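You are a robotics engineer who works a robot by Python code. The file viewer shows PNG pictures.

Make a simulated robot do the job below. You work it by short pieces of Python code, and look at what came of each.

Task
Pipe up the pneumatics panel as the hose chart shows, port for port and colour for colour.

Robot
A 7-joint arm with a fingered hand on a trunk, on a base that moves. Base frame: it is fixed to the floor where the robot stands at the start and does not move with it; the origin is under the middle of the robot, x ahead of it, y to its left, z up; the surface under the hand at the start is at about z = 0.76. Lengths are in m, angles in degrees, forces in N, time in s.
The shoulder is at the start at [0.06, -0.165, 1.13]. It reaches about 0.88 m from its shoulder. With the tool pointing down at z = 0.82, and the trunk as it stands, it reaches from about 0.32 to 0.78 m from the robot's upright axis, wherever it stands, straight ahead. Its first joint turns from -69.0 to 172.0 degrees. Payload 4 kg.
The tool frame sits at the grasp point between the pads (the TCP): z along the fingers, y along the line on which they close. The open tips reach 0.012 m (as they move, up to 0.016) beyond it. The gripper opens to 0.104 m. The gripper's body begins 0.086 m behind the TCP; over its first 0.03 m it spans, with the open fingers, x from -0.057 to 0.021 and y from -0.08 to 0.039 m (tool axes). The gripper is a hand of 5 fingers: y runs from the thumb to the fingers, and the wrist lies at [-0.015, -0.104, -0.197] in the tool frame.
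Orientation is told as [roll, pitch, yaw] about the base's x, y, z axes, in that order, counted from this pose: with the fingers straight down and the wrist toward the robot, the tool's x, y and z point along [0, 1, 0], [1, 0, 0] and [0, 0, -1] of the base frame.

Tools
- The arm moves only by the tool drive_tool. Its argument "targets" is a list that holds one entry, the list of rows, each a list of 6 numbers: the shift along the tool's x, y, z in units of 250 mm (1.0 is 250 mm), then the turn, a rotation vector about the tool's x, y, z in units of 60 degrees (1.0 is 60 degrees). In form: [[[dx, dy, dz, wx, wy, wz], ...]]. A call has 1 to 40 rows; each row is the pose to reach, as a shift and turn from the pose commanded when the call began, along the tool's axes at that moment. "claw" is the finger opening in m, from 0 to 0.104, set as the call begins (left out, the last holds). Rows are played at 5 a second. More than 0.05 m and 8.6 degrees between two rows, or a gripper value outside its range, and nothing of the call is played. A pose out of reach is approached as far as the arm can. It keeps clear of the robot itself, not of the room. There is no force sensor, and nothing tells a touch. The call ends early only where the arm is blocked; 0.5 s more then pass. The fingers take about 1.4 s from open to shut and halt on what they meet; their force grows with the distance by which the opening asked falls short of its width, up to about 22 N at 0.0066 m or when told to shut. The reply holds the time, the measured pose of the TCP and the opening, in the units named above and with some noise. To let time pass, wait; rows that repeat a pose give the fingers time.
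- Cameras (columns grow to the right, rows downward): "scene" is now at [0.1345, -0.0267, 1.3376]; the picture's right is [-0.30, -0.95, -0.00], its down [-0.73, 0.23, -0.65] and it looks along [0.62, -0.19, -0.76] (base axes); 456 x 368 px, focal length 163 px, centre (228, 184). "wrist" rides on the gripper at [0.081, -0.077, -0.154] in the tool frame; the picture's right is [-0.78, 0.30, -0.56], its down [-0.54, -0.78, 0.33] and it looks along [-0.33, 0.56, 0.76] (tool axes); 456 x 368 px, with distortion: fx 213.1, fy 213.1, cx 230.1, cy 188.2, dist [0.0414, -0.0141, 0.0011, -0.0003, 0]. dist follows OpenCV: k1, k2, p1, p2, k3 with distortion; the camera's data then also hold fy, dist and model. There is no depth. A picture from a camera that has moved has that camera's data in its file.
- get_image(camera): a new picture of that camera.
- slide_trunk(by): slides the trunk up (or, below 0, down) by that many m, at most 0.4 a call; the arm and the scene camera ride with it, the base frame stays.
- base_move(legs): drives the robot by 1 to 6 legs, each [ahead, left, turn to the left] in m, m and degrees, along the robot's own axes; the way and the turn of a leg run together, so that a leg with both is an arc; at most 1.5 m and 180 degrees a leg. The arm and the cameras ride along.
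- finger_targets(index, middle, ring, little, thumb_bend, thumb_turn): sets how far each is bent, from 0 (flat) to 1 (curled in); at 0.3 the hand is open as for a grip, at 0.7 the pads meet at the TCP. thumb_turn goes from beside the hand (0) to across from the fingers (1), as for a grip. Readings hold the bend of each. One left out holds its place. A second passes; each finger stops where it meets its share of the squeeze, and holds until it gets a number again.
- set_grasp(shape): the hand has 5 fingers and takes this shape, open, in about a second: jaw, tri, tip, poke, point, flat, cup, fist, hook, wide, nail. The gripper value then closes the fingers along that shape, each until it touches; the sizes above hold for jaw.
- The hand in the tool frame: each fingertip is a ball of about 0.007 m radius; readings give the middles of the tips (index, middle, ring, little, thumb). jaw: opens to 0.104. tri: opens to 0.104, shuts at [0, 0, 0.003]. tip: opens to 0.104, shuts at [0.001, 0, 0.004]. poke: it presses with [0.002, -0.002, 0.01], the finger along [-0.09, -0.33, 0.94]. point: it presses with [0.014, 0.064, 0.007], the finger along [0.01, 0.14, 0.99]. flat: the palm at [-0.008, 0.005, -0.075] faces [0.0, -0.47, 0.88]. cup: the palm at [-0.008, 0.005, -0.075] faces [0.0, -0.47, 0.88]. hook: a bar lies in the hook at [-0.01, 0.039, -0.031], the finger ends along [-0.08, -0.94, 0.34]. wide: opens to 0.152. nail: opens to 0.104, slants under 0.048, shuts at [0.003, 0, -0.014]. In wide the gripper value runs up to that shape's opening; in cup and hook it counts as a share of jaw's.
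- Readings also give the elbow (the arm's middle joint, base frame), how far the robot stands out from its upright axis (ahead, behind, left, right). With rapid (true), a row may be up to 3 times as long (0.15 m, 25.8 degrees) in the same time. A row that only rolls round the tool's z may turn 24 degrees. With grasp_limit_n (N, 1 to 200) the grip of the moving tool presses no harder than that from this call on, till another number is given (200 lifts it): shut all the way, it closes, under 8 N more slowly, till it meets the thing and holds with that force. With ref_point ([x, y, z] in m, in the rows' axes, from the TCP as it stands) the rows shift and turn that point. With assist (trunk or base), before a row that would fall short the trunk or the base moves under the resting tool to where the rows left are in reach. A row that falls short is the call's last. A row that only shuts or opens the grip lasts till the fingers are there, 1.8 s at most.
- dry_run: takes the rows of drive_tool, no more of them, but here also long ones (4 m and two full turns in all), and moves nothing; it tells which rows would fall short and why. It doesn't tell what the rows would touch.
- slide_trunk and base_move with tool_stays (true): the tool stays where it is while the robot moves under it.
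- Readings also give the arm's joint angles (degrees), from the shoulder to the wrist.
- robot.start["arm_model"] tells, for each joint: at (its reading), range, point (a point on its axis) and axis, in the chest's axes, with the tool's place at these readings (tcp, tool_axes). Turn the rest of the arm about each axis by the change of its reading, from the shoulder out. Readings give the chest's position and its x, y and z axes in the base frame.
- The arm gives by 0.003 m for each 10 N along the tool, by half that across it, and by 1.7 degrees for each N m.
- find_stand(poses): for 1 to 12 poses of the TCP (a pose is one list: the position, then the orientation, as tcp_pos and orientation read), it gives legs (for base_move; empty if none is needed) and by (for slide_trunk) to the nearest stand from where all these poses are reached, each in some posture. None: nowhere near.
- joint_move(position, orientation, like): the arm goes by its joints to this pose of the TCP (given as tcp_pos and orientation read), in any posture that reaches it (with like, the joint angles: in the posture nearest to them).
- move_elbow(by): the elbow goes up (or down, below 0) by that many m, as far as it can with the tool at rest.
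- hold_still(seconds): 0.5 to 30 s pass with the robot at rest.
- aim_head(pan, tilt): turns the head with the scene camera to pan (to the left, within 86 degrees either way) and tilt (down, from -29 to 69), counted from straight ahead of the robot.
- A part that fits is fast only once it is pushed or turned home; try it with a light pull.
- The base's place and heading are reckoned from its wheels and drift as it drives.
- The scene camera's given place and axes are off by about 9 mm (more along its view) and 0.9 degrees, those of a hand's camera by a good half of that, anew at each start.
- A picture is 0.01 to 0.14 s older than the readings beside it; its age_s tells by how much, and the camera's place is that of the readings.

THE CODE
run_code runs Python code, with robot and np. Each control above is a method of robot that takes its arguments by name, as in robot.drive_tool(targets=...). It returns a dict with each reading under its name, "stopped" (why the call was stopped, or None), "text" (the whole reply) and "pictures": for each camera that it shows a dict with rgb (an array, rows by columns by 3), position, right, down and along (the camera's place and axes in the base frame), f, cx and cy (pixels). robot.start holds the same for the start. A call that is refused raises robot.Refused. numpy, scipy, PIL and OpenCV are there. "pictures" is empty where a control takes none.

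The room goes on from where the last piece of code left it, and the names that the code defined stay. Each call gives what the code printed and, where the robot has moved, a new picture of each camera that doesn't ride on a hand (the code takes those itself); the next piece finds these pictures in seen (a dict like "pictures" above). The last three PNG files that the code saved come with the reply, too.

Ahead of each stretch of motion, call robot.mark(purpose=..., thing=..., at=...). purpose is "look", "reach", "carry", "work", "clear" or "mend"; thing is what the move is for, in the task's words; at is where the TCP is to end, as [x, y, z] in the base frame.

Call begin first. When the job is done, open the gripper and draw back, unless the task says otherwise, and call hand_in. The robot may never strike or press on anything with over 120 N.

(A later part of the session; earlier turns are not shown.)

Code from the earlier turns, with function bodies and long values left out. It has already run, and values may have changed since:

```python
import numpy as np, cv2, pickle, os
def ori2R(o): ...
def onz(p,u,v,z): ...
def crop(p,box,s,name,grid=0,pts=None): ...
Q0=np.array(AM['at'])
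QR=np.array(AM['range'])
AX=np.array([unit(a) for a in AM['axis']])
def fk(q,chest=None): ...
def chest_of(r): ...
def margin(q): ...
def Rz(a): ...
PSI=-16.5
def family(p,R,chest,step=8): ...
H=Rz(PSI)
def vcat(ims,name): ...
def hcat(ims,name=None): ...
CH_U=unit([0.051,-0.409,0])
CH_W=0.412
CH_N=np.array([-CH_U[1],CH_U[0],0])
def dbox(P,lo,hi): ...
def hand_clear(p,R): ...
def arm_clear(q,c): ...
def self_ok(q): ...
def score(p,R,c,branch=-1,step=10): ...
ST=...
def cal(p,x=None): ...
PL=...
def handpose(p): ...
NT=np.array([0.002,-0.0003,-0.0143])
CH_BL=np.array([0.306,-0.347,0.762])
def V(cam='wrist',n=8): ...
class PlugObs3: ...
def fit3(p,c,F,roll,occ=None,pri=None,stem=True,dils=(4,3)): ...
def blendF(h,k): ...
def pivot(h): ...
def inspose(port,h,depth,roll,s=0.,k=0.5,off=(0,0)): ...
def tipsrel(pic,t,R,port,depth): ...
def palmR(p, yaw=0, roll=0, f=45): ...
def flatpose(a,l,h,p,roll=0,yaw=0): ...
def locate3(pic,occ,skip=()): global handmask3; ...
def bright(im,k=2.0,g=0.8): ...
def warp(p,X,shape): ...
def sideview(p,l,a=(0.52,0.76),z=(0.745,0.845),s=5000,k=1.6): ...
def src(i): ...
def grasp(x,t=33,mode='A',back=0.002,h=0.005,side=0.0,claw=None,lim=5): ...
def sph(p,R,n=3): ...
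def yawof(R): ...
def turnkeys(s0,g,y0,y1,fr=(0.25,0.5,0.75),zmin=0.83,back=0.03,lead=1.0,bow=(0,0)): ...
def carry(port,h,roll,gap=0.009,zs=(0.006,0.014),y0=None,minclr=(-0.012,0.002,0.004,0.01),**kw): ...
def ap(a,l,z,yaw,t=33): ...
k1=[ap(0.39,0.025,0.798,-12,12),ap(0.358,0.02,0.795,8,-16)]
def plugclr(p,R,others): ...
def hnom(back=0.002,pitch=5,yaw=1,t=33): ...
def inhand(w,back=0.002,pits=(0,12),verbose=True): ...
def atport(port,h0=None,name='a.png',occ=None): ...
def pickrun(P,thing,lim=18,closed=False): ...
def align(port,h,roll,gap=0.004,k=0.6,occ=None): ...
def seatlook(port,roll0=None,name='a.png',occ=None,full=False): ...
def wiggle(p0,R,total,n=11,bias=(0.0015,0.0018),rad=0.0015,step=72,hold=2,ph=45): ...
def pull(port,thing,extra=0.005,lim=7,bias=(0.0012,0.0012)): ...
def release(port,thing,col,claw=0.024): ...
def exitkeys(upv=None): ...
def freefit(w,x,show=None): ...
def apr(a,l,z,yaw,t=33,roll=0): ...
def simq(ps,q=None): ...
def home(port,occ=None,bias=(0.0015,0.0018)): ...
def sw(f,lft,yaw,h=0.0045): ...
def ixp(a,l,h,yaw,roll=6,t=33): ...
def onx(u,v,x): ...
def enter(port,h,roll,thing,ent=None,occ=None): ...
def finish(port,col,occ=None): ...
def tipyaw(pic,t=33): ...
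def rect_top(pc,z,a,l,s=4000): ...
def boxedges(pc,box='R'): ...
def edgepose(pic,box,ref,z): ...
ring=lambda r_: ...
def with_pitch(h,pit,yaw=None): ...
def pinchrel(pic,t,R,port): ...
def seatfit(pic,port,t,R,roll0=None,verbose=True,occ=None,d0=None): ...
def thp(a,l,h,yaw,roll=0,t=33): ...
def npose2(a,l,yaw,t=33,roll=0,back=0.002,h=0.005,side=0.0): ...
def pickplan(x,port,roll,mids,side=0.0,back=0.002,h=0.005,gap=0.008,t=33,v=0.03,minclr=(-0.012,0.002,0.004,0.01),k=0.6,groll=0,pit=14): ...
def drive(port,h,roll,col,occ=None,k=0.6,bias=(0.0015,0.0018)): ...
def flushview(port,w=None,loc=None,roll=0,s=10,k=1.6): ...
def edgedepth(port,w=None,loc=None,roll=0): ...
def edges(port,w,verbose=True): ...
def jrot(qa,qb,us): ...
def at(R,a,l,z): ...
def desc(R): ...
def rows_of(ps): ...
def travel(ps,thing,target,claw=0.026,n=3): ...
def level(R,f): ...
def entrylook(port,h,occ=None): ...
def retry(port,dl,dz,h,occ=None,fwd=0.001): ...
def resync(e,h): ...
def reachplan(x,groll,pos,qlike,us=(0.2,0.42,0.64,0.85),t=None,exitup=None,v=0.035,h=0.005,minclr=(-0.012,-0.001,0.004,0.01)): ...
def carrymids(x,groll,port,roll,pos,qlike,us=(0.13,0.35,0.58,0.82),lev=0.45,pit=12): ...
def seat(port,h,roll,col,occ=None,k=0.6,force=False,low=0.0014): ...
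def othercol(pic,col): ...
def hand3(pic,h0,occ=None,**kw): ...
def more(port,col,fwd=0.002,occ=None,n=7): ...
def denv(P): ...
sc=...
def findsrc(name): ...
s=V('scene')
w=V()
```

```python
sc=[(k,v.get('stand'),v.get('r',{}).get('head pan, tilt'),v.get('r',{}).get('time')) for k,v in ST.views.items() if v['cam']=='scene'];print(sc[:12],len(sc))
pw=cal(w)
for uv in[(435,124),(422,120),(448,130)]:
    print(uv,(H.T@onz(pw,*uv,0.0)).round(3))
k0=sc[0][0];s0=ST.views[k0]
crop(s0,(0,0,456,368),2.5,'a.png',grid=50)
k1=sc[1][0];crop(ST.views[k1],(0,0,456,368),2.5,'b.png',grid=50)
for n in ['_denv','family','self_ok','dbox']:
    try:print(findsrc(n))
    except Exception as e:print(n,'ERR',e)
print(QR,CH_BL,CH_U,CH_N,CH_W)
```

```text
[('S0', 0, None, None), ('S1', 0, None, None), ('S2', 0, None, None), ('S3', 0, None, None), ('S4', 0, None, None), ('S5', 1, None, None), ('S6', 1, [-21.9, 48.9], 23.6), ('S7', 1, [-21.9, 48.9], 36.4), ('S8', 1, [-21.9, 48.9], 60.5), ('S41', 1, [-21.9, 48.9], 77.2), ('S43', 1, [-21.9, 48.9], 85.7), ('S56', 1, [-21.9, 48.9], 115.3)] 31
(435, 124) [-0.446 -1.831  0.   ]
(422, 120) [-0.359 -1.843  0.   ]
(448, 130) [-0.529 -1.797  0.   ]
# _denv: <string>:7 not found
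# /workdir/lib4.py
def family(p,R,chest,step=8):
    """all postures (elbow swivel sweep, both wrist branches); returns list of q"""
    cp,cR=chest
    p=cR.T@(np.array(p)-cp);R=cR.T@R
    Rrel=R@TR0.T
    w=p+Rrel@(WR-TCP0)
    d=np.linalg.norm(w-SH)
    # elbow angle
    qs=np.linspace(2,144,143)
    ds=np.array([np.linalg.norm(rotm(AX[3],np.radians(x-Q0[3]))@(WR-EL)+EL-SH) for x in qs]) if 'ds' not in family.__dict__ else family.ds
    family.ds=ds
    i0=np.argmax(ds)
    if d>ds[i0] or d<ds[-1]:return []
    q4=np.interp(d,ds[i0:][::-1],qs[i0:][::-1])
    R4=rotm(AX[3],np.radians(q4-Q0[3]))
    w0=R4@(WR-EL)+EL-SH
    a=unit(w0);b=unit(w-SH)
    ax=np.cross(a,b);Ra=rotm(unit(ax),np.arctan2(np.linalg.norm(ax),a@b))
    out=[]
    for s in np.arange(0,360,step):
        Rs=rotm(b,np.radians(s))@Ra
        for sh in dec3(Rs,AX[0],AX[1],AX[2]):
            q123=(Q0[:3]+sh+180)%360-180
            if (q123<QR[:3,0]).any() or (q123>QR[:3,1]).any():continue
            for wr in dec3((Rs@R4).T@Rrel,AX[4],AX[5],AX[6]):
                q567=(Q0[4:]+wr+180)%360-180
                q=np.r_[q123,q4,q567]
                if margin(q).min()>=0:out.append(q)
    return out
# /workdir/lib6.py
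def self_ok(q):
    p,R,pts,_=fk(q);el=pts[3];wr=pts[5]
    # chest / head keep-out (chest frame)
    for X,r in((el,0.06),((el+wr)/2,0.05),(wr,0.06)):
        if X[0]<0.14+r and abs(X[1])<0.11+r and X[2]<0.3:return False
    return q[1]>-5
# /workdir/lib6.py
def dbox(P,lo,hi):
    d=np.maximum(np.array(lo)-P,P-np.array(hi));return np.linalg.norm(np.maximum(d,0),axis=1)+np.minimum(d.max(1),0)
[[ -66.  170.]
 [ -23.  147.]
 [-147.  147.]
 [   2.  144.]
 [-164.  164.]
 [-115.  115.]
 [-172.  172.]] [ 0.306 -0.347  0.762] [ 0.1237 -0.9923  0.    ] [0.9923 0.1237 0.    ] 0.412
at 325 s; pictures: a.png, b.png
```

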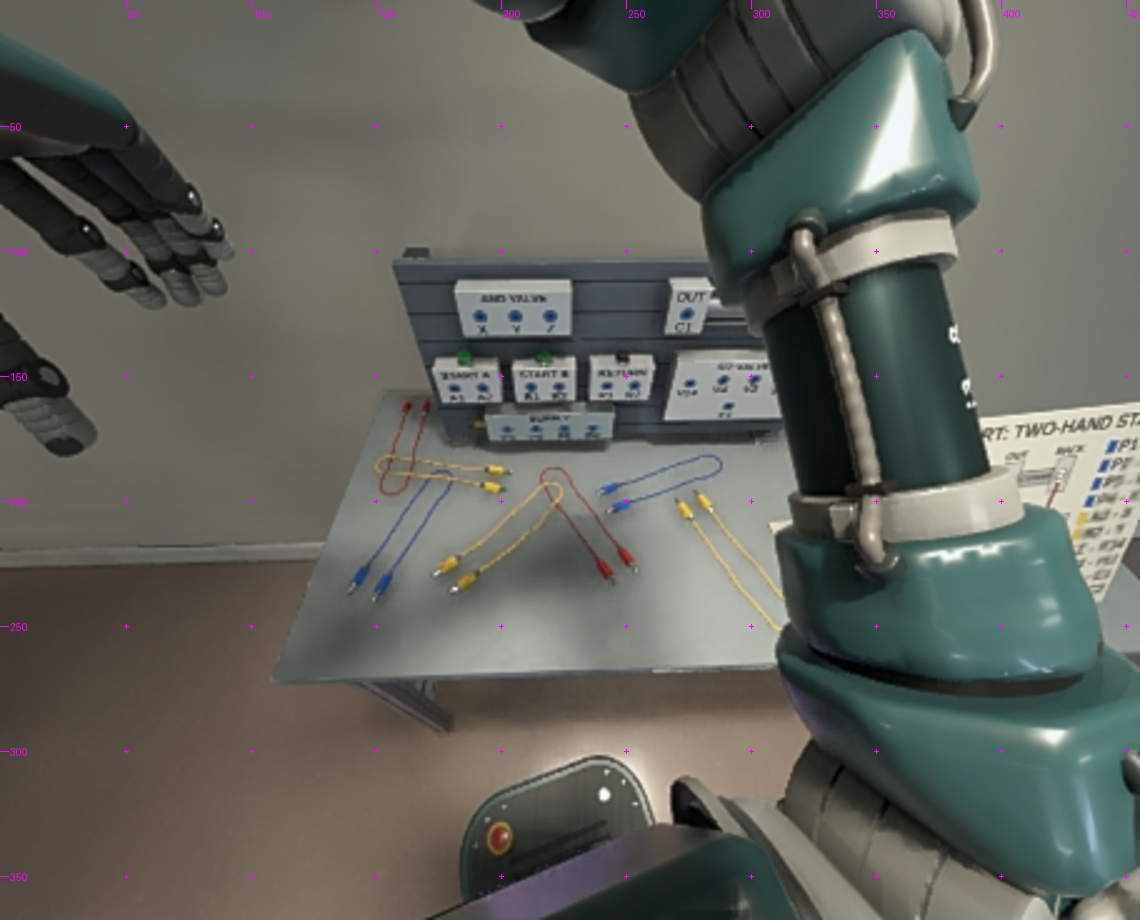

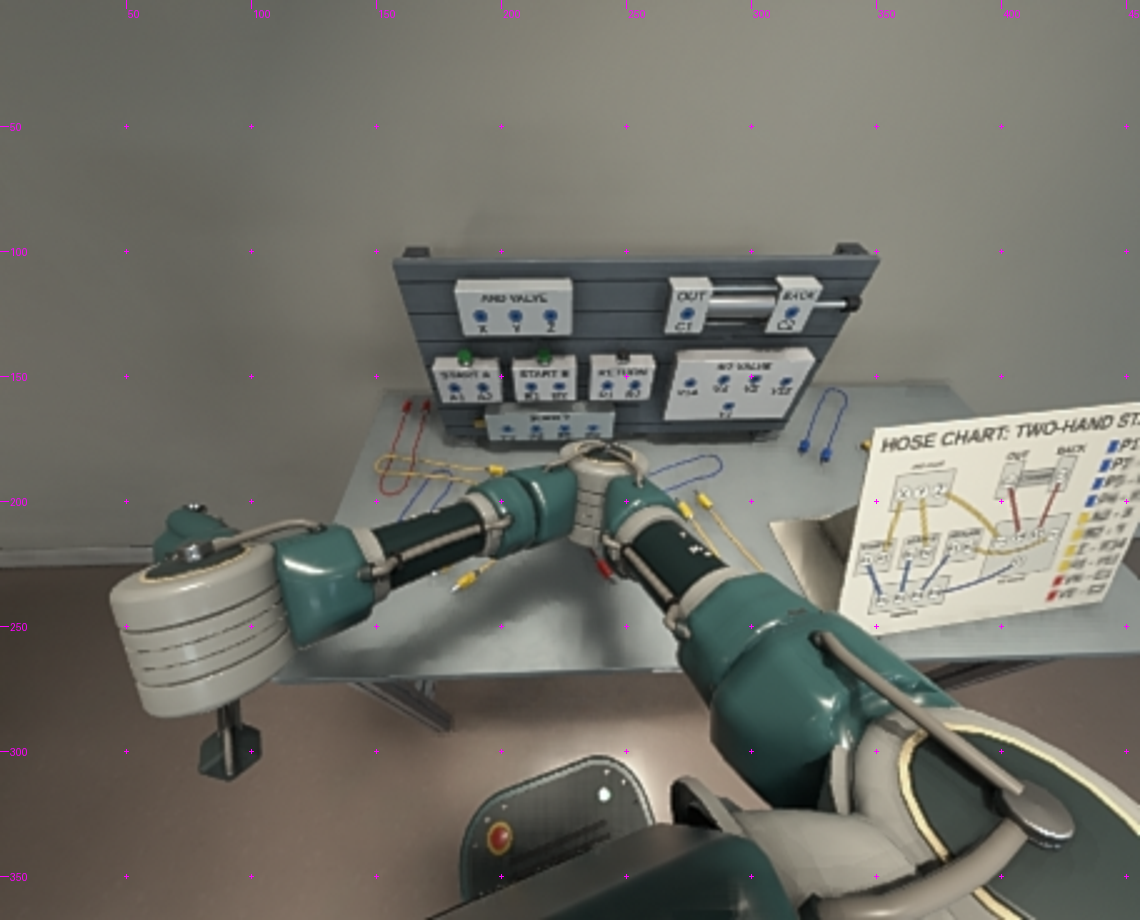

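```python
ims=[crop(ST.views[k],(0,0,456,368),1.3,None) for k in('S2','S3','S4','S5')]
vcat([hcat(ims[:2]),hcat(ims[2:])],'a.png')
hcat([bright(crop(ST.views['S1'],(120,255,220,315),6,None,grid=20),1.8),bright(crop(ST.views['S1'],(356,240,456,300),6,None,grid=20),1.8)],'b.png')
for k in('S1',):
    p=cal(ST.views[k]);print((H.T@onz(p,179,291,0.0)).round(3),(H.T@onz(p,175,292,0.0)).round(3))
```

```text
[ 0.3    0.336 -0.   ] [0.295 0.362 0.   ]
at 325 s; pictures: a.png, b.png
```

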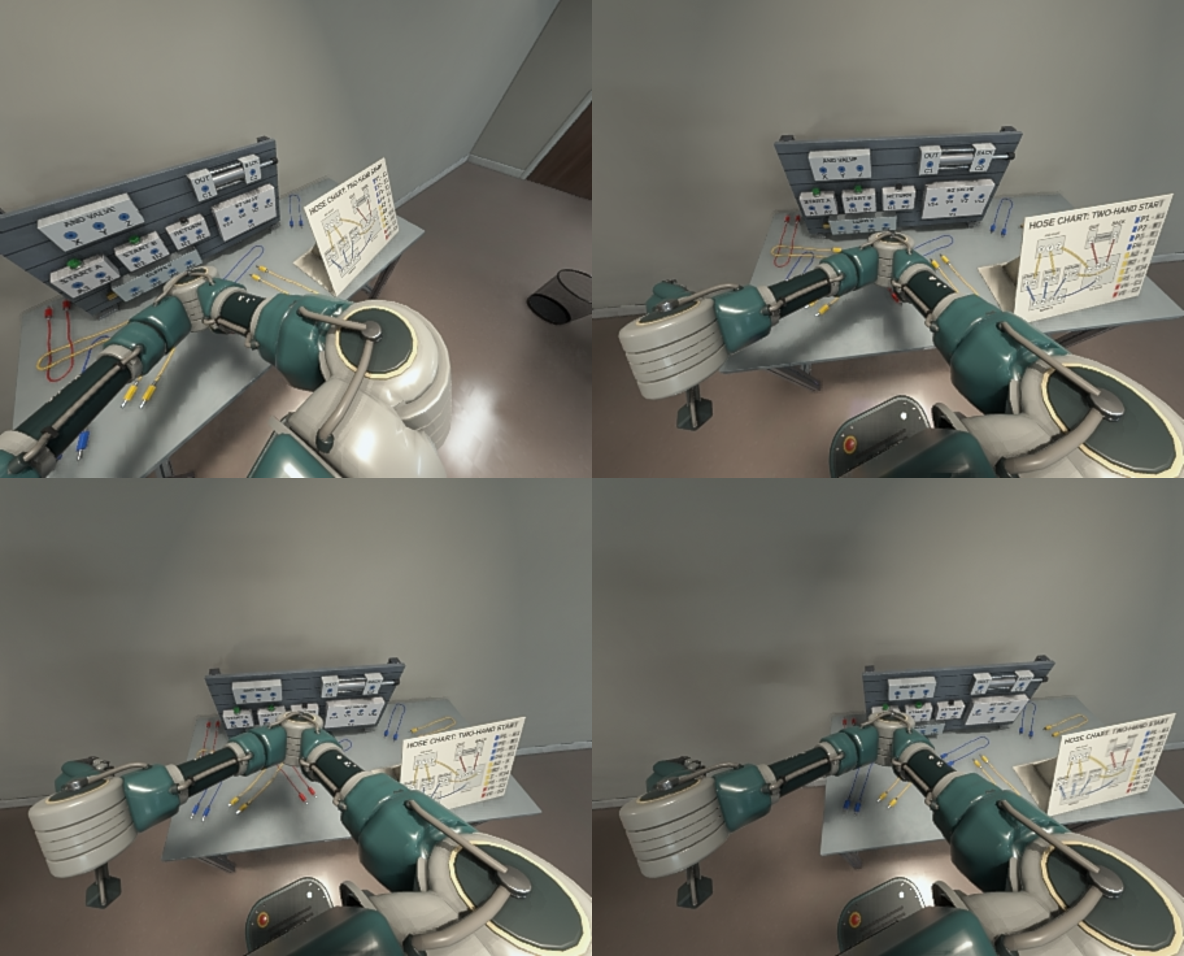

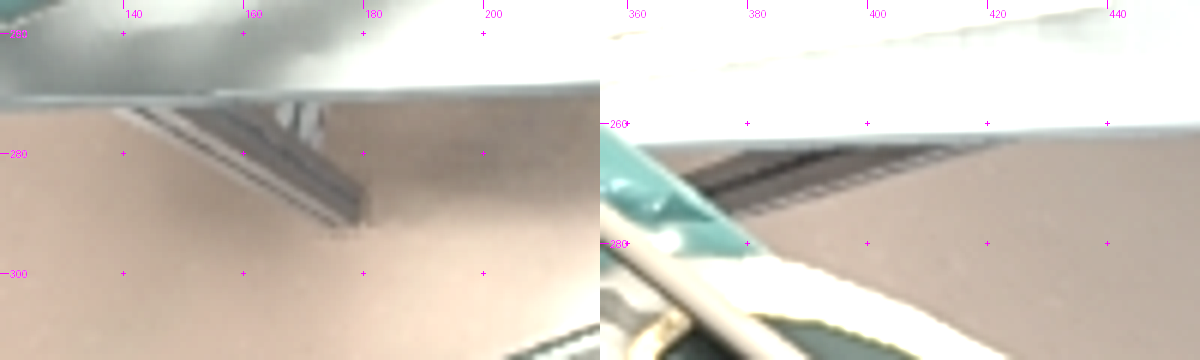

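```python
AX0=H.T@np.array([0.0625,0.1949,0]);print(AX0)
def chest_at(a,l,hd,z=1.2994):
    """chest for a base at (a,l) with heading hd (H frame)"""
    dh=hd-16.7;R=Rz(dh)@ST.ch1[1];o=ST.ch1[0]-H@AX0;o=Rz(dh)@o;o[2]=z
    return (H@[a,l,0]+o,R)
ST.ch1=(ST.ch[0].copy(),ST.ch[1].copy())
def baseclr(a,l,hd):
    c,s=np.cos(np.radians(hd)),np.sin(np.radians(hd));best=9
    for pa,pl in[(x,y) for x in(0.295,0.335,0.45,0.6,0.75) for y in(-0.795,-0.755,0.325,0.365)]:
        u=c*(pa-a)+s*(pl-l);v=-s*(pa-a)+c*(pl-l);d=np.array([abs(u)-0.24,abs(v)-0.24])
        best=min(best,np.linalg.norm(np.maximum(d,0))+min(d.max(),0))
    return best
gb=npose2(0.634,-0.483,145,30,12,h=0.0035);gb0=npose2(0.634,-0.483,145,33,0)
gy=npose2(0.622,-0.592,108,30,10,h=0.0035)
print('hand clr',hand_clear(*gb).round(3),hand_clear(*gb0).round(3),hand_clear(*gy).round(3))
import time;t0=time.time();res=[]
for hd in(-10,16.7,40,65):
  for a in(-0.06,0.02,0.1,0.16):
    for l in(-0.4,-0.5,-0.65,-0.8,-0.95,-1.1):
      bc=baseclr(a,l,hd)
      if bc<0.02:continue
      for z in(1.30,1.41):
        c=chest_at(a,l,hd,z);sb,qb=score(*gb0,c,step=15);sy,qy=score(*gy,c,step=15)
        if sb>8 or sy>8:res.append((hd,a,l,z,round(bc,2),round(sb),round(sy),None if qb is None else qb.round(),None if qy is None else qy.round()))
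print(time.time()-t0)
for r in res:print(r)
```

```text
[0.0046 0.2046 0.    ]
hand clr [-0.004  0.027  0.09   0.114] [-0.001  0.032  0.073  0.127] [-0.003  0.165  0.034  0.169]
4.695511341094971
(16.7, 0.02, -0.8, 1.3, np.float64(0.02), -9, 16, None, array([ 52.,  12., -84.,  43.,  75., -24.,  38.]))
(16.7, 0.1, -0.4, 1.3, np.float64(0.16), 18, 15, array([  64.,    1.,  129.,   52.,  -59.,  -85., -104.]), array([ 64.,   2., 127.,  74., -43., -80., -93.]))
(16.7, 0.16, -0.4, 1.3, np.float64(0.14), 11, 19, array([  68.,   -2.,  136.,   69.,  -62.,  -85., -117.]), array([ 59.,  -4., 123.,  85., -34., -89., -96.]))
(16.7, 0.16, -0.4, 1.41, np.float64(0.14), 15, 15, array([ 37.,   3.,  94.,  30., -17., -81., -95.]), array([ 48.,   5., 132.,  58., -34., -73., -97.]))
(16.7, 0.16, -0.5, 1.3, np.float64(0.04), 15, 15, array([ 50.,  45., -99.,  71., 149., -27., -57.]), array([  53.,   62., -110.,   92.,   -5.,   -4.,  123.]))
(16.7, 0.16, -0.5, 1.41, np.float64(0.04), 19, 15, array([  48.,   -4.,  127.,   35.,  -48.,  -69., -101.]), array([  52.,   42., -131.,   66.,  -96.,  -19., -132.]))
(40, 0.02, -0.4, 1.3, np.float64(0.21), 16, -1, array([  51.,   55., -131.,   34., -148.,  -61.,  -91.]), array([ 57.,  31., 138.,  60., -46., -79., -87.]))
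(40, 0.02, -0.5, 1.3, np.float64(0.13), 13, 1, array([  58.,   51., -130.,   43., -151.,  -49.,  -87.]), array([ 70.,  25., 146.,  71., -52., -69., -94.]))
(40, 0.02, -0.95, 1.3, np.float64(0.07), -9, 23, None, array([ 50.,  19., -74.,  38.,  60., -24.,  58.]))
(40, 0.1, -0.4, 1.3, np.float64(0.16), 17, 14, array([  55.,   18.,  130.,   63.,  -46.,  -97., -110.]), array([ 52.,  22., 133.,  78., -34., -92., -93.]))
(40, 0.1, -0.4, 1.41, np.float64(0.16), -9, 13, None, array([  30.,   58., -127.,   48., -107.,  -43., -105.]))
(40, 0.1, -0.5, 1.3, np.float64(0.08), 16, 15, array([  62.,    8.,  131.,   68.,  -46.,  -90., -108.]), array([  52.,   77., -123.,   87.,  -95.,  -18., -133.]))
(40, 0.1, -0.5, 1.41, np.float64(0.08), 14, 15, array([ 35.,  14., 106.,  29., -12., -77., -91.]), array([  36.,   58., -119.,   60., -101.,  -28., -118.]))
(40, 0.16, -0.4, 1.3, np.float64(0.12), 18, 26, array([-19.,  65., -25.,  76., 146., -38., -69.]), array([  32.,   84., -115.,   87., -106.,  -31., -128.]))
(40, 0.16, -0.4, 1.41, np.float64(0.12), 27, 27, array([  32.,   51., -120.,   44., -137.,  -51., -112.]), array([  25.,   63., -120.,   61., -100.,  -41., -120.]))
(40, 0.16, -0.5, 1.3, np.float64(0.04), 26, 17, array([ -2.,  61., -39.,  81., 133., -29., -52.]), array([  43.,   80., -118.,   96.,  -77.,  -22., -155.]))
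(40, 0.16, -0.5, 1.41, np.float64(0.04), 25, 31, array([  40.,    4.,  122.,   51.,  -24.,  -84., -104.]), array([  31.,   61., -115.,   71.,  -87.,  -30., -138.]))
(65, -0.06, -0.8, 1.3, np.float64(0.06), -9, 8, None, array([  8.,  59., -32.,  58.,  90., -19.,  29.]))
(65, -0.06, -0.95, 1.3, np.float64(0.05), -9, 12, None, array([ 39.,  45., -58.,  36.,  88., -20.,  34.]))
(65, 0.02, -0.4, 1.3, np.float64(0.16), 17, 13, array([  17.,   66., -128.,   32., -111.,  -75., -102.]), array([  12.,   74., -134.,   54.,  -85.,  -64.,  -97.]))
(65, 0.02, -0.5, 1.3, np.float64(0.12), 25, 16, array([  18.,   73.,  -97.,   48., -139.,  -54.,  -98.]), array([  17.,   83., -113.,   70.,  -95.,  -44., -107.]))
(65, 0.02, -0.65, 1.3, np.float64(0.05), 27, 14, array([  47.,   66., -120.,   53., -135.,  -41.,  -94.]), array([  26.,   82., -100.,   80.,  -83.,  -22., -127.]))
(65, 0.02, -0.65, 1.41, np.float64(0.05), -9, 10, None, array([  35.,   57., -135.,   51.,  -77.,  -37., -107.]))
(65, 0.1, -0.4, 1.3, np.float64(0.09), 41, 30, array([  -2.,   78.,  -94.,   61., -123.,  -61., -118.]), array([   0.,   79., -117.,   71.,  -85.,  -63., -114.]))
(65, 0.1, -0.4, 1.41, np.float64(0.09), -9, 19, None, array([  -4.,   55., -123.,   37.,  -76.,  -63., -101.]))
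(65, 0.1, -0.5, 1.3, np.float64(0.04), 36, 14, array([   9.,   80.,  -90.,   71., -128.,  -45., -116.]), array([ -52.,   83.,  -40.,   85.,  -90.,  -41., -126.]))
(65, 0.1, -0.5, 1.41, np.float64(0.04), 19, 32, array([-15.,  40.,   2.,  34., 134., -55., -79.]), array([   7.,   63., -113.,   58.,  -81.,  -50., -116.]))
(65, 0.1, -1.1, 1.3, np.float64(0.12), -9, 32, None, array([ 30.,  13.,  -7.,  47.,  12., -39.,  57.]))
(65, 0.16, -0.4, 1.3, np.float64(0.04), 43, 32, array([ -20.,   80.,  -76.,   74., -120.,  -56., -129.]), array([  -8.,   79., -111.,   80.,  -81.,  -66., -125.]))
(65, 0.16, -0.4, 1.41, np.float64(0.04), 24, 32, array([-30.,  35.,  15.,  39., 133., -60., -86.]), array([ -26.,   59.,  -78.,   51.,  -97.,  -54., -115.]))
(65, 0.16, -1.1, 1.3, np.float64(0.09), -9, 32, None, array([ 24.,  14., -16.,  59.,   7., -43.,  71.]))
at 325 s; pictures: none, as the robot has not moved
```

```python
qw=np.array([10,55,0,80,20,-50,95.])
def best2(p,R,c,step=10,cap=35):
    best=(-99,-9,None)
    for q in family(p,R,c,step):
        if not self_ok(q):continue
        m=margin(q);m[3]=min(q[3]-15,144-q[3])
        s=min(m.min(),arm_clear(q,c).min()*1000)
        d=np.abs(q-qw)
        v=min(s,cap)-0.06*(d[[0,2,4,6]].sum())
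        if v>best[0]:best=(v,s,q)
    return best
res=[]
for hd in(0,16.7,30,45):
  for a in(0.04,0.1,0.14,0.18):
    for l in(-0.25,-0.33,-0.4,-0.46,-0.52):
      bc=baseclr(a,l,hd)
      if bc<0.03:continue
      for z in(1.22,1.30,1.41):
        c=chest_at(a,l,hd,z);vb,sb,qb=best2(*gb0,c);vy,sy,qy=best2(*gy,c)
        if vb>8 or vy>8:res.append((hd,a,l,z,float(round(bc,2)),round(vb),round(sb),round(vy),round(sy),None if qb is None else qb.round(),None if qy is None else qy.round()))
for r in res:print(r)
```

```text
3.]))
(30, 0.18, -0.33, 1.3, 0.19, 29, 39, 1, 9, array([  5.,  70., -56.,  73., -21.,  42., 100.]), array([ 13.,  83., -89.,  82.,  45.,  27.,  71.]))
(30, 0.18, -0.33, 1.41, 0.19, 16, 22, 9, 21, array([  9.,  46., -47.,  37., -35.,  56.,  94.]), array([  27.,   61., -119.,   53.,   63.,   41.,   69.]))
(30, 0.18, -0.4, 1.22, 0.12, 24, 46, 3, 14, array([  49.,   80., -101.,   93.,  -12.,   28.,  105.]), array([-37.,  98., -35., 104.,  71.,  18.,  51.]))
(30, 0.18, -0.4, 1.3, 0.12, 27, 42, 0, 13, array([ 17.,  68., -69.,  78., -23.,  32., 106.]), array([  31.,   81., -103.,   90.,   64.,   18.,   54.]))
(30, 0.18, -0.4, 1.41, 0.12, 25, 32, 10, 24, array([ 15.,  47., -63.,  47., -25.,  44.,  96.]), array([  33.,   61., -120.,   64.,   72.,   33.,   57.]))
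(30, 0.18, -0.46, 1.22, 0.07, 24, 36, -1, 9, array([ 25.,  74., -69.,  96., -42.,  25., 133.]), array([-57.,  81.,   4., 110.,  62.,  -5.,  50.]))
(30, 0.18, -0.46, 1.3, 0.07, 26, 55, 2, 21, array([ 37.,  64., -92.,  81., -12.,  24., 102.]), array([  54.,   76., -126.,   96.,   95.,   18.,   27.]))
(30, 0.18, -0.46, 1.41, 0.07, 27, 36, 7, 22, array([ 23.,  46., -76.,  51., -17.,  36.,  96.]), array([  32.,   59., -111.,   70.,   79.,   24.,   46.]))
(45, 0.04, -0.25, 1.22, 0.3, 13, 23, -12, -2, array([  41.,   76., -124.,   39.,   30.,   75.,   84.]), array([  28.,   86., -123.,   51.,   52.,   58.,   94.]))
(45, 0.04, -0.33, 1.22, 0.24, 20, 28, -6, 12, array([ 36.,  81., -99.,  56.,  11.,  58.,  92.]), array([ 59.,  43., 135.,  69., 129.,  93.,  89.]))
(45, 0.04, -0.33, 1.3, 0.24, 9, 16, -11, 1, array([ 24.,  64., -91.,  31.,  13.,  66.,  90.]), array([  31.,   77., -124.,   52.,   59.,   49.,   88.]))
(45, 0.04, -0.4, 1.22, 0.19, 21, 31, -4, 15, array([  56.,   80., -116.,   65.,   11.,   48.,   95.]), array([ 65.,  33., 130.,  80., 133.,  92.,  89.]))
(45, 0.04, -0.4, 1.3, 0.19, 22, 30, -10, 3, array([ 34.,  66., -98.,  45.,  14.,  54.,  91.]), array([  46.,   78., -130.,   65.,   60.,   37.,   82.]))
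(45, 0.04, -0.46, 1.22, 0.15, 20, 31, -6, 13, array([  60.,   77., -116.,   69.,    8.,   41.,   99.]), array([ 74.,  28., 134.,  87., 129.,  85.,  85.]))
(45, 0.04, -0.46, 1.3, 0.15, 27, 36, -11, 8, array([ 39.,  65., -99.,  51.,  11.,  47.,  95.]), array([ 59.,  27., 139.,  73., 138.,  81.,  89.]))
(45, 0.04, -0.52, 1.22, 0.11, 20, 31, -6, 13, array([  60.,   73., -111.,   71.,    2.,   35.,  107.]), array([ 77.,  20., 134.,  92., 133.,  82.,  86.]))
(45, 0.04, -0.52, 1.3, 0.11, 26, 35, -11, 4, array([ 42.,  61., -97.,  54.,   5.,  40., 100.]), array([  56.,   76., -128.,   78.,   72.,   20.,   68.]))
(45, 0.1, -0.25, 1.22, 0.25, 27, 44, -11, 7, array([ 20.,  86., -98.,  59.,  24.,  64.,  78.]), array([ 44.,  50., 140.,  65., 133., 101.,  85.]))
(45, 0.1, -0.25, 1.3, 0.25, 16, 22, 3, 14, array([ -9.,  67., -47.,  37.,  -3.,  68.,  87.]), array([   6.,   76., -111.,   47.,   65.,   60.,   83.]))
(45, 0.1, -0.33, 1.22, 0.2, 19, 25, 9, 20, array([-41.,  85., -20.,  72.,   6.,  49.,  90.]), array([-46.,  99., -51.,  81.,  70.,  49.,  71.]))
(45, 0.1, -0.33, 1.3, 0.2, 29, 40, 5, 15, array([ -5.,  72., -53.,  55.,   0.,  53.,  89.]), array([  10.,   82., -101.,   66.,   61.,   44.,   76.]))
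(45, 0.1, -0.4, 1.22, 0.15, 29, 37, 7, 17, array([-28.,  83., -25.,  80.,  -5.,  39., 101.]), array([-20.,  99., -64.,  91.,  69.,  34.,  66.]))
(45, 0.1, -0.4, 1.3, 0.15, 30, 48, 4, 18, array([  8.,  72., -65.,  63.,   2.,  43.,  92.]), array([  37.,   83., -122.,   77.,   69.,   35.,   66.]))
(45, 0.1, -0.46, 1.22, 0.11, 29, 38, 6, 17, array([  4.,  82., -54.,  84.,  -9.,  32., 107.]), array([-28.,  99., -49.,  98.,  80.,  26.,  56.]))
(45, 0.1, -0.46, 1.3, 0.11, 29, 52, 2, 17, array([ 17.,  71., -72.,  68.,  -1.,  36.,  96.]), array([  39.,   83., -117.,   84.,   76.,   26.,   57.]))
(45, 0.1, -0.52, 1.22, 0.06, 27, 39, 6, 18, array([ 23.,  78., -69.,  86., -17.,  26., 117.]), array([-38.,  97., -31., 103.,  98.,  18.,  38.]))
(45, 0.1, -0.52, 1.3, 0.06, 28, 47, 2, 16, array([ 23.,  67., -74.,  70.,  -8.,  30., 104.]), array([ 27.,  81., -97.,  89.,  89.,  17.,  42.]))
(45, 0.1, -0.52, 1.41, 0.06, 12, 18, 6, 20, array([ 20.,  44., -66.,  33., -12.,  45.,  97.]), array([  33.,   60., -118.,   62.,   86.,   30.,   57.]))
(45, 0.14, -0.25, 1.22, 0.23, -6, 2, 17, 28, array([-64.,  67.,  18.,  69., -20.,  58.,  98.]), array([   9.,   93., -112.,   72.,   64.,   58.,   73.]))
(45, 0.14, -0.25, 1.3, 0.23, 29, 35, 15, 26, array([-30.,  66., -23.,  50., -11.,  61.,  88.]), array([   1.,   78., -108.,   56.,   69.,   60.,   75.]))
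(45, 0.14, -0.33, 1.22, 0.17, 21, 27, 18, 30, array([-39.,  92., -36.,  81.,  27.,  47.,  73.]), array([-36.,  99., -63.,  88.,  74.,  50.,  63.]))
(45, 0.14, -0.33, 1.3, 0.17, 29, 41, 17, 28, array([-25.,  71., -31.,  65.,  -5.,  48.,  89.]), array([  13.,   84., -109.,   73.,   70.,   46.,   65.]))
(45, 0.14, -0.33, 1.41, 0.17, -3, 3, 9, 21, array([ -0.,  40.,  -2.,  18., -61.,  71.,  90.]), array([  10.,   60., -118.,   41.,   78.,   54.,   75.]))
(45, 0.14, -0.4, 1.22, 0.12, 6, 12, 20, 32, array([-54.,  85.,  -5.,  88.,   6.,  34.,  90.]), array([-29., 100., -61.,  98.,  80.,  39.,  55.]))
(45, 0.14, -0.4, 1.3, 0.12, 29, 55, 15, 26, array([-11.,  73., -47.,  73.,  -2.,  38.,  91.]), array([  5.,  85., -91.,  84.,  73.,  34.,  57.]))
(45, 0.14, -0.4, 1.41, 0.12, 17, 23, 14, 26, array([ -2.,  47., -35.,  38., -29.,  53.,  94.]), array([  15.,   64., -110.,   56.,   76.,   43.,   65.]))
(45, 0.14, -0.46, 1.22, 0.08, 29, 52, 14, 26, array([ 16.,  86., -73.,  92.,   7.,  27.,  92.]), array([-10.,  98., -69., 104.,  88.,  27.,  44.]))
(45, 0.14, -0.46, 1.3, 0.08, 30, 62, 13, 27, array([  3.,  72., -58.,  77.,  -3.,  30.,  95.]), array([  26.,   84., -106.,   90.,   86.,   28.,   45.]))
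(45, 0.14, -0.46, 1.41, 0.08, 24, 30, 14, 27, array([  9.,  51., -61.,  45.,  -8.,  42.,  90.]), array([  19.,   64., -107.,   64.,   82.,   35.,   56.]))
(45, 0.14, -0.52, 1.22, 0.04, 27, 50, 16, 30, array([  1.,  79., -48.,  94., -24.,  21., 121.]), array([-28.,  97., -44., 109., 109.,  22.,  24.]))
(45, 0.14, -0.52, 1.3, 0.04, 29, 60, 13, 28, array([ 12.,  69., -64.,  79., -11.,  24., 104.]), array([ 20.,  82., -93.,  95., 102.,  21.,  26.]))
(45, 0.14, -0.52, 1.41, 0.04, 27, 33, 15, 30, array([ 13.,  48., -61.,  48., -14.,  36.,  96.]), array([  30.,   62., -117.,   70.,   95.,   32.,   45.]))
(45, 0.18, -0.25, 1.22, 0.2, 2, 14, 20, 32, array([  49.,   93., -133.,   77.,   30.,   57.,   65.]), array([-23.,  93., -87.,  78.,  72.,  62.,  64.]))
(45, 0.18, -0.25, 1.3, 0.2, 28, 39, 20, 31, array([-27.,  75., -48.,  60.,  17.,  57.,  71.]), array([-34.,  79., -67.,  63.,  62.,  55.,  70.]))
(45, 0.18, -0.33, 1.22, 0.14, 27, 38, 19, 32, array([-28.,  94., -52.,  88.,  36.,  46.,  62.]), array([  18.,   99., -113.,   93.,   70.,   45.,   58.]))
(45, 0.18, -0.33, 1.3, 0.14, 29, 48, 20, 31, array([-18.,  78., -54.,  73.,  19.,  44.,  72.]), array([-35.,  84., -59.,  79.,  69.,  44.,  59.]))
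(45, 0.18, -0.33, 1.41, 0.14, 17, 23, 19, 32, array([-15.,  40.,  -1.,  38., -55.,  63.,  95.]), array([   5.,   62., -111.,   50.,   79.,   53.,   66.]))
(45, 0.18, -0.4, 1.22, 0.09, 1, 10, 19, 32, array([-56.,  96., -18.,  95.,  39.,  35.,  62.]), array([-11.,  99., -80., 103.,  83.,  39.,  46.]))
(45, 0.18, -0.4, 1.3, 0.09, 29, 40, 19, 32, array([-26.,  72., -33.,  80.,  -3.,  33.,  88.]), array([-20.,  85., -68.,  89.,  79.,  36.,  47.]))
(45, 0.18, -0.4, 1.41, 0.09, 29, 35, 19, 32, array([ -9.,  51., -38.,  50., -20.,  45.,  90.]), array([  10.,   65., -106.,   63.,   81.,   43.,   55.]))
(45, 0.18, -0.46, 1.22, 0.05, 28, 33, 18, 32, array([-33.,  86., -26.,  99.,   9.,  22.,  87.]), array([-13.,  99., -71., 110.,  96.,  32.,  33.]))
(45, 0.18, -0.46, 1.3, 0.05, 29, 56, 16, 32, array([-10.,  72., -47.,  84.,  -3.,  25.,  92.]), array([  28.,   84., -113.,   96.,   94.,   33.,   34.]))
(45, 0.18, -0.46, 1.41, 0.05, 29, 40, 18, 30, array([  1.,  53., -55.,  55.,  -8.,  36.,  88.]), array([  2.,  66., -85.,  71.,  80.,  31.,  46.]))
at 325 s; pictures: none, as the robot has not moved
```

```python
for r in res:
    if r[0]<=16.7 or (r[0]==30 and (r[5]>24 or r[7]>8)):print(*r)
print('Q0',Q0,'AX',np.round(AX,2))
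```

```text
0 0.14 -0.46 1.3 0.05 9 22 -15 -1 [  64.   21. -125.   52.   -5.   38.  107.] [  73.   38. -137.   78.   44.    8.   86.]
0 0.18 -0.25 1.3 0.26 12 24 5 22 [  60.   42. -118.   49.  -10.   56.   96.] [ 60.   4. 119.  63. 133.  86.  85.]
0 0.18 -0.33 1.3 0.18 15 27 -7 12 [  62.   38. -120.   59.  -12.   45.  101.] [ 70.  -2. 135.  76. 124.  76.  75.]
0 0.18 -0.4 1.3 0.12 13 26 -16 -3 [  61.   34. -116.   63.  -17.   37.  109.] [  73.   48. -138.   82.   39.   11.   84.]
0 0.18 -0.46 1.3 0.05 12 25 -10 8 [  63.   27. -122.   64.  -11.   31.  110.] [  71.   43. -134.   86.   77.    4.   47.]
16.7 0.1 -0.33 1.3 0.22 14 26 -2 16 [  58.   46. -121.   45.    4.   54.   95.] [ 64.  14. 131.  65. 130.  80.  86.]
16.7 0.1 -0.4 1.3 0.16 15 27 -3 16 [  60.   43. -120.   52.    1.   45.   99.] [ 67.   4. 131.  74. 134.  78.  85.]
16.7 0.1 -0.46 1.3 0.1 14 26 -6 13 [  59.   40. -114.   54.   -6.   39.  106.] [ 70.  -3. 134.  79. 136.  74.  85.]
16.7 0.1 -0.52 1.3 0.04 15 28 -8 6 [  62.   33. -119.   54.   -1.   34.  107.] [  64.   53. -122.   81.   53.    2.   75.]
16.7 0.14 -0.25 1.3 0.28 21 32 4 21 [  51.   56. -112.   47.   -2.   58.   91.] [ 55.  21. 125.  60. 136.  89.  86.]
16.7 0.14 -0.33 1.3 0.21 19 30 4 22 [  57.   53. -117.   59.   -1.   46.   94.] [ 57.   7. 121.  74. 142.  90.  86.]
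16.7 0.14 -0.4 1.3 0.14 20 31 0 19 [  58.   49. -116.   64.   -4.   38.  100.] [ 64.  -0. 128.  82. 140.  84.  82.]
16.7 0.14 -0.46 1.22 0.09 12 26 -6 6 [  72.   53. -121.   82.  -14.   28.  117.] [ 15.  71. -52. 100.  82. -24.  24.]
16.7 0.14 -0.46 1.3 0.09 23 36 -9 9 [  57.   45. -111.   66.  -12.   32.  108.] [  71.   58. -138.   86.   79.   12.   50.]
16.7 0.18 -0.25 1.22 0.28 15 27 -2 17 [  66.   73. -120.   76.  -11.   48.   98.] [ 69.  20. 127.  83. 123.  96.  73.]
16.7 0.18 -0.25 1.3 0.28 25 41 3 21 [  45.   62. -103.   59.   -9.   52.   92.] [ 53.  18. 124.  68. 139.  94.  82.]
16.7 0.18 -0.33 1.3 0.2 24 37 1 20 [  52.   59. -110.   69.   -7.   40.   95.] [ 59.   7. 127.  81. 139.  91.  78.]
16.7 0.18 -0.4 1.22 0.13 10 24 -3 17 [  71.   62. -123.   89.  -13.   28.  110.] [ 75.  -2. 130. 102. 132.  91.  72.]
16.7 0.18 -0.4 1.3 0.13 24 37 -1 18 [  54.   55. -110.   74.  -10.   32.  101.] [ 60.  -4. 125.  88. 146.  90.  80.]
16.7 0.18 -0.4 1.41 0.13 15 24 -2 13 [ 34.  37. -90.  39. -18.  46.  95.] [  49.   49. -134.   62.   68.   28.   62.]
16.7 0.18 -0.46 1.22 0.08 17 32 2 12 [  67.   57. -115.   91.  -26.   23.  124.] [ 15.  76. -59. 107.  71. -17.  37.]
16.7 0.18 -0.46 1.3 0.08 23 41 -6 8 [  52.   50. -106.   75.  -20.   26.  112.] [ 36.  68. -92.  93.  75.  -3.  35.]
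16.7 0.18 -0.46 1.41 0.08 18 27 -3 12 [ 39.  33. -99.  42. -11.  39.  96.] [  46.   49. -122.   67.   71.   18.   53.]
30 0.1 -0.33 1.3 0.23 25 38 -2 16 [  45.   63. -107.   53.    4.   52.   91.] [ 52.  22. 127.  68. 144.  90.  89.]
30 0.1 -0.4 1.3 0.16 25 38 -3 16 [  50.   60. -109.   60.    4.   42.   94.] [ 60.  14. 131.  77. 141.  86.  85.]
30 0.1 -0.46 1.3 0.11 25 41 -3 16 [  51.   57. -106.   63.   -2.   36.  101.] [ 63.   6. 131.  83. 144.  83.  86.]
30 0.14 -0.25 1.3 0.26 27 36 -4 14 [ 24.  69. -82.  51.  -5.  58.  89.] [ 45.  32. 133.  61. 140.  93.  85.]
30 0.14 -0.33 1.3 0.21 28 35 -3 16 [ 22.  68. -74.  64. -15.  46.  98.] [ 49.  18. 126.  75. 148.  96.  86.]
30 0.14 -0.4 1.3 0.14 26 37 -2 17 [ 30.  65. -81.  70. -17.  37. 104.] [ 56.  10. 129.  84. 147.  92.  83.]
30 0.14 -0.46 1.3 0.09 25 47 -3 15 [  45.   61. -100.   73.   -7.   29.  101.] [  60.   73. -131.   90.   83.   16.   44.]
30 0.14 -0.52 1.22 0.04 21 44 14 21 [  58.   65. -103.   89.  -27.   21.  128.] [ 17.  82. -67. 107.  39. -10.  80.]
30 0.18 -0.25 1.22 0.25 29 49 5 14 [  4.  86. -63.  78.  -5.  49.  90.] [-23.  97. -61.  82.  46.  41.  76.]
30 0.18 -0.25 1.3 0.25 29 47 4 14 [  4.  72. -60.  62. -12.  53.  90.] [  25.   82. -110.   68.   45.   42.   76.]
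30 0.18 -0.33 1.22 0.19 28 42 10 20 [ 16.  84. -69.  88. -13.  37. 101.] [-42. 101. -40.  96.  62.  32.  63.]
30 0.18 -0.33 1.3 0.19 29 39 1 9 [  5.  70. -56.  73. -21.  42. 100.] [ 13.  83. -89.  82.  45.  27.  71.]
30 0.18 -0.33 1.41 0.19 16 22 9 21 [  9.  46. -47.  37. -35.  56.  94.] [  27.   61. -119.   53.   63.   41.   69.]
30 0.18 -0.4 1.3 0.12 27 42 0 13 [ 17.  68. -69.  78. -23.  32. 106.] [  31.   81. -103.   90.   64.   18.   54.]
30 0.18 -0.4 1.41 0.12 25 32 10 24 [ 15.  47. -63.  47. -25.  44.  96.] [  33.   61. -120.   64.   72.   33.   57.]
30 0.18 -0.46 1.3 0.07 26 55 2 21 [ 37.  64. -92.  81. -12.  24. 102.] [  54.   76. -126.   96.   95.   18.   27.]
30 0.18 -0.46 1.41 0.07 27 36 7 22 [ 23.  46. -76.  51. -17.  36.  96.] [  32.   59. -111.   70.   79.   24.   46.]
Q0 [125.19   6.12 -67.34 101.27 -87.34 112.35 -84.69] AX [[ 0.   -1.    0.  ]
 [ 0.58 -0.   -0.82]
 [ 0.81 -0.11  0.57]
 [-0.57 -0.38  0.73]
 [-0.3   0.92  0.25]
 [-0.79 -0.09 -0.6 ]
 [ 0.6  -0.   -0.8 ]]
at 325 s; pictures: none, as the robot has not moved
```

```python
G={'y4a12':npose2(0.660,-0.580,108,30,12,h=0.0035),'y4a20':npose2(0.660,-0.580,108,30,20,h=0.003),'y4b20':npose2(0.622,-0.592,108,28,20,h=0.003),'y4a12t22':npose2(0.660,-0.580,108,22,12,h=0.0035)}
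for k,g in G.items():
    print(k,hand_clear(*g).round(3));out=[]
    for hd in(16.7,30,45):
      for a in(0.12,0.16,0.2):
        for l in(-0.25,-0.33,-0.4,-0.46):
          bc=baseclr(a,l,hd)
          if bc<0.05:continue
          for z in(1.22,1.30,1.41):
            v,s_,q=best2(*g,chest_at(a,l,hd,z))
            if q is not None:out.append((round(v),round(s_),hd,a,l,z,float(round(bc,2)),q.round()))
    out.sort(key=lambda r:-r[0])
    for hd in(16.7,30,45):
        for r in [r for r in out if r[2]==hd][:3]:print('  ',*r)
```

```text
y4a12 [-0.004  0.153  0.067  0.13 ]
   27 35 16.7 0.2 -0.33 1.41 0.19 [ 31.  54. -99.  50.  13.  29.  99.]
   27 39 16.7 0.2 -0.4 1.41 0.13 [  37.   52. -106.   60.   24.   18.   92.]
   26 35 16.7 0.16 -0.46 1.41 0.08 [  44.   45. -111.   56.   23.   15.   99.]
   31 39 30 0.2 -0.4 1.3 0.11 [ -1.  79. -61.  89.  20.  10.  93.]
   30 38 30 0.2 -0.25 1.3 0.24 [-22.  80. -46.  67.  15.  35.  97.]
   30 39 30 0.2 -0.33 1.3 0.18 [-12.  81. -54.  81.  20.  21.  94.]
   30 35 45 0.12 -0.46 1.3 0.09 [-29.  77. -31.  82.  21.  12. 100.]
   30 35 45 0.12 -0.46 1.41 0.09 [ -1.  60. -59.  54.  19.  22.  99.]
   30 38 45 0.16 -0.4 1.41 0.11 [-18.  59. -43.  55.  15.  26.  96.]
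y4a20 [-0.006  0.152  0.088  0.125]
   24 34 16.7 0.2 -0.33 1.41 0.19 [  35.   54. -100.   49.   -6.   29.  121.]
   23 41 16.7 0.2 -0.4 1.41 0.13 [  40.   52. -106.   59.   -8.   19.  126.]
   23 36 16.7 0.2 -0.46 1.22 0.07 [ 24.  71. -61. 102.  81. -33.  33.]
   29 48 30 0.2 -0.25 1.22 0.24 [-18.  97. -56.  81.  18.  34. 106.]
   29 36 30 0.2 -0.33 1.22 0.18 [-30.  98. -40.  93.  18.  21. 108.]
   28 43 30 0.16 -0.25 1.3 0.25 [  5.  78. -68.  58.  -6.  39. 121.]
   29 36 45 0.12 -0.33 1.3 0.18 [-30.  80. -40.  63.  14.  34. 113.]
   29 50 45 0.12 -0.4 1.22 0.13 [ 10.  97. -80.  87.  25.  23. 111.]
   29 59 45 0.12 -0.4 1.3 0.13 [  4.  84. -75.  74.  25.  24. 108.]
y4b20 [-0.005  0.164  0.052  0.164]
   24 34 16.7 0.2 -0.4 1.41 0.13 [  41.   55. -113.   67.   12.   13.  108.]
   23 33 16.7 0.2 -0.46 1.41 0.07 [  44.   51. -114.   71.   11.    5.  111.]
   20 30 16.7 0.2 -0.33 1.41 0.19 [  34.   58. -105.   58.    4.   23.  111.]
   30 39 30 0.2 -0.25 1.3 0.24 [ -3.  85. -74.  73.  20.  32.  97.]
   29 35 30 0.2 -0.25 1.22 0.24 [ 16.  99. -91.  86.  18.  31. 101.]
   29 40 30 0.2 -0.33 1.22 0.18 [-11. 100. -62.  99.  28.  19.  94.]
   30 38 45 0.16 -0.46 1.41 0.06 [-12.  65. -55.  69.  19.  13.  99.]
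   30 35 45 0.2 -0.4 1.41 0.08 [-31.  62. -37.  69.  14.  17.  97.]
   29 40 45 0.12 -0.46 1.3 0.09 [ -3.  85. -66.  87.  38.  12.  93.]
y4a12t22 [-0.002  0.149  0.058  0.13 ]
   27 35 16.7 0.2 -0.33 1.41 0.19 [ 30.  57. -94.  59.   3.  16. 102.]
   27 39 16.7 0.2 -0.4 1.41 0.13 [  36.   54. -101.   66.   12.    6.   96.]
   27 40 16.7 0.2 -0.46 1.41 0.07 [  38.   50. -101.   70.   20.   -1.   90.]
   30 37 30 0.16 -0.33 1.41 0.2 [ 13.  62. -78.  53.  12.  22.  96.]
   30 41 30 0.2 -0.33 1.41 0.18 [  1.  64. -65.  61.  12.  18.  91.]
   30 42 30 0.2 -0.46 1.3 0.06 [ 13.  77. -71.  98.  16. -10.  94.]
   30 39 45 0.12 -0.4 1.41 0.13 [ -4.  64. -61.  54.  24.  20.  91.]
   30 36 45 0.16 -0.33 1.41 0.16 [-24.  60. -38.  51.  11.  26.  93.]
   30 38 45 0.16 -0.4 1.41 0.11 [-23.  60. -35.  63.   7.  14.  97.]
at 325 s; pictures: none, as the robot has not moved
```

```python
ST.TR=np.eye(3);ST.Tt=np.zeros(3)
def Tw(x):return ST.TR@np.array(x,float)+ST.Tt
def Ti(x):return ST.TR.T@(np.array(x,float)-ST.Tt)
def upd(r):
    ST.r=r;ST.p=Tw(r['tcp_pos']);ST.R=ST.TR@ori2R(r['orientation']);ST.q=np.array(r['joint angles']);c=chest_of(r);ST.ch=(Tw(c[0]),ST.TR@c[1])
def shot(cam,n=6):
    ps=[robot.get_image(camera=cam)['pictures'][cam] for i in range(n)]
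    p=dict(ps[-1]);p['rgb']=np.clip(np.mean([q['rgb'].astype(float) for q in ps],0)+.5,0,255).astype(np.uint8)
    for k in ('position','right','down','along'):p[k]=np.mean([q[k] for q in ps],0)
    p['position']=Tw(p['position'])
    for k in ('right','down','along'):p[k]=ST.TR@p[k]
    return p
def sync(p=None):
    p=p or shot('wrist',4)
    ST.cp,ST.cR=handpose(p)
def mark(purpose,thing,p):robot.mark(purpose=purpose,thing=thing,at=[round(float(x),4) for x in Ti(p)])
def axis_now():
    x,y,h=ST.r['robot x, y, heading'];p=H.T@Tw([x,y,0]);return p[0],p[1],h-PSI+np.degrees(np.arctan2(ST.TR[1,0],ST.TR[0,0]))
def applyT(dR,dt,pics=()):
    """world <- dR*world+dt"""
    ST.TR=dR@ST.TR;ST.Tt=dR@ST.Tt+dt;ST.cp=dR@ST.cp+dt;ST.cR=dR@ST.cR;upd(ST.r)
    for p in pics:
        p['position']=dR@p['position']+dt
        for k in ('right','down','along'):p[k]=dR@p[k]
def movedpic(p,dR,dt):
    o=dict(p);o['position']=dR@p['position']+dt
    for k in ('right','down','along'):o[k]=dR@p[k]
    return o
# knob of the cylinder rod
pw=cal(w);print('knob',(H.T@onz(pw,240,124,1.05)).round(3),(H.T@onz(pw,238,138,1.05)).round(3))
ps_=cal(ST.views['S1']);print((H.T@onz(ps_,343.5,121,1.05)).round(3))
_denv3=denv
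def denv(P):
    D=_denv3(P);D[1]=np.minimum(D[1],dbox(P,[0.64,-0.44,1.035],[0.67,-0.3,1.065]));return D
SR=(0.19,-0.27,30.);S1_=(0.0046,0.2046,16.7);cR_=chest_at(*SR)
for z in(0.79,0.9,1.0,1.1,1.17):
  for yaw,t in((145,33),(120,33),(100,33)):
    g=apr(0.61,-0.51,z,yaw,t);v,s_,q=best2(*g,cR_);print(z,yaw,round(s_),None if q is None else q.round(),hand_clear(*g).round(3))
for u in np.linspace(0,1,6):
    x=np.array(S1_)*(1-u)+np.array(SR)*u;print(x.round(3),round(baseclr(*x),3))
```

```text
knob [ 0.664 -0.402  1.05 ] [ 0.66  -0.384  1.05 ]
[ 0.67  -0.411  1.05 ]
0.79 145 44 [-16.  78. -43.  74. -10.  48.  88.] [0.023 0.069 0.06  0.153]
0.79 120 10 [ 11.  85. -88.  84.  45.  38.  60.] [0.023 0.08  0.012 0.174]
0.79 100 -38 [-60.  63.   4.  93.  21.  17.  77.] [ 0.023  0.092 -0.034  0.189]
0.9 145 46 [-20. 101. -50.  92.  16.  47.  75.] [0.133 0.069 0.065 0.153]
0.9 120 21 [ -8. 103. -70. 102.  50.  39.  59.] [0.133 0.08  0.023 0.174]
0.9 100 -21 [ -9. 105. -75. 111.  84.  41.  39.] [ 0.133  0.095 -0.019  0.189]
1.0 145 33 [ 12. 114. -72. 103.   6.  50.  89.] [0.233 0.033 0.097 0.153]
1.0 120 29 [ 29. 118. -91. 113.  22.  34.  86.] [0.233 0.05  0.084 0.174]
1.0 100 22 [  45.  123. -104.  122.   41.   18.   76.] [0.233 0.066 0.067 0.189]
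1.1 145 22 [ 25. 125. -72. 108.  -3.  57. 104.] [0.333 0.055 0.129 0.153]
1.1 120 13 [ 22. 134. -80. 119.  22.  41.  96.] [0.333 0.062 0.121 0.174]
1.1 100 9 [ 36. 138. -88. 128.  25.  24. 102.] [0.333 0.071 0.117 0.189]
1.17 145 22 [ 62. 125. -76. 109. -28.  71. 136.] [0.403 0.105 0.181 0.153]
1.17 120 24 [140.  23. 100. 120.  70.  91.  62.] [0.403 0.109 0.175 0.174]
1.17 100 15 [ -30.   36.   83.  129.   94. -100.   23.] [0.403 0.115 0.173 0.189]
[ 0.005  0.205 16.7  ] 0.073
[ 0.042  0.11  19.36 ] 0.07
[ 0.079  0.015 22.02 ] 0.077
[ 0.116 -0.08  24.68 ] 0.106
[ 0.153 -0.175 27.34 ] 0.181
[ 0.19 -0.27 30.  ] 0.233
at 325 s; pictures: none, as the robot has not moved
```

```python
SR=(0.17,-0.27,30.);cR_=chest_at(*SR)
def nearq(p,R,q0,c,step=5,wt=np.array([1,1,1,1,.6,.3,.6]),mm=12):
    best=(1e9,None)
    for q in family(p,R,c,step):
        m=margin(q);m[3]=99
        if m.min()<mm or not self_ok(q):continue
        d=np.linalg.norm((q-q0)*wt)
        if d<best[0]:best=(d,q)
    return best[1]
def ridecheck(q,A,B,z=1.2994,n=12,hose=0):
    hc=[];ac=[];low=[]
    for u in np.linspace(0,1,n):
        c=chest_at(*(np.array(A)*(1-u)+np.array(B)*u),z);p,R,_,_=fk(q,c);hc.append(hand_clear(p,R));ac.append(arm_clear(q,c));low.append(H.T@(p+R@NT))
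    print('ride hand',np.min(hc,0).round(3),'arm',np.min(ac,0).round(3),'pinch from',low[0].round(3),'to',low[-1].round(3));return np.array(low)
qg=nearq(*gb0,np.array([5,72,-60,60,-12,53,90.]),cR_);print('grasp',qg.round(),arm_clear(qg,cR_).round(3))
for (a,l,z,yaw,t) in[(0.58,-0.52,1.10,135,33),(0.58,-0.52,1.10,125,45),(0.60,-0.50,1.14,125,45),(0.60,-0.50,1.14,110,55),(0.62,-0.50,1.14,130,55)]:
    g=apr(a,l,z,yaw,t);q=nearq(*g,np.array([5,90,-40,90,0,30,95.]),cR_);print(a,l,z,yaw,t,None if q is None else q.round())
    if q is not None:ridecheck(q,S1_,SR)
```

```text
grasp [  6.  71. -59.  63. -15.  51.  93.] [0.089 0.161 0.04  0.125]
0.58 -0.52 1.1 135 33 [ 15. 131. -75. 112.  15.  53.  91.]
ride hand [0.333 0.06  0.074 0.193] arm [0.424 0.192 0.159 0.208] pinch from [ 0.346 -0.133  1.1  ] to [ 0.58 -0.52  1.1 ]
0.58 -0.52 1.1 125 45 [ 11. 129. -79. 110.  27.  60.  92.]
ride hand [0.324 0.061 0.065 0.197] arm [0.397 0.19  0.132 0.219] pinch from [ 0.346 -0.133  1.1  ] to [ 0.58 -0.52  1.1 ]
0.6 -0.5 1.14 125 45 [ 16. 132. -74. 111.  22.  58. 103.]
ride hand [0.364 0.07  0.111 0.177] arm [0.437 0.197 0.172 0.199] pinch from [ 0.37  -0.118  1.14 ] to [ 0.6  -0.5   1.14]
0.6 -0.5 1.14 110 55 [ 13. 132. -81. 114.  40.  60.  99.]
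ride hand [0.354 0.069 0.099 0.191] arm [0.411 0.206 0.146 0.238] pinch from [ 0.37  -0.118  1.14 ] to [ 0.6  -0.5   1.14]
0.62 -0.5 1.14 130 55 [ 11. 124. -68. 100.  21.  70. 110.]
ride hand [0.354 0.054 0.11  0.152] arm [0.411 0.16  0.146 0.152] pinch from [ 0.39  -0.123  1.14 ] to [ 0.62 -0.5   1.14]
at 325 s; pictures: none, as the robot has not moved
```

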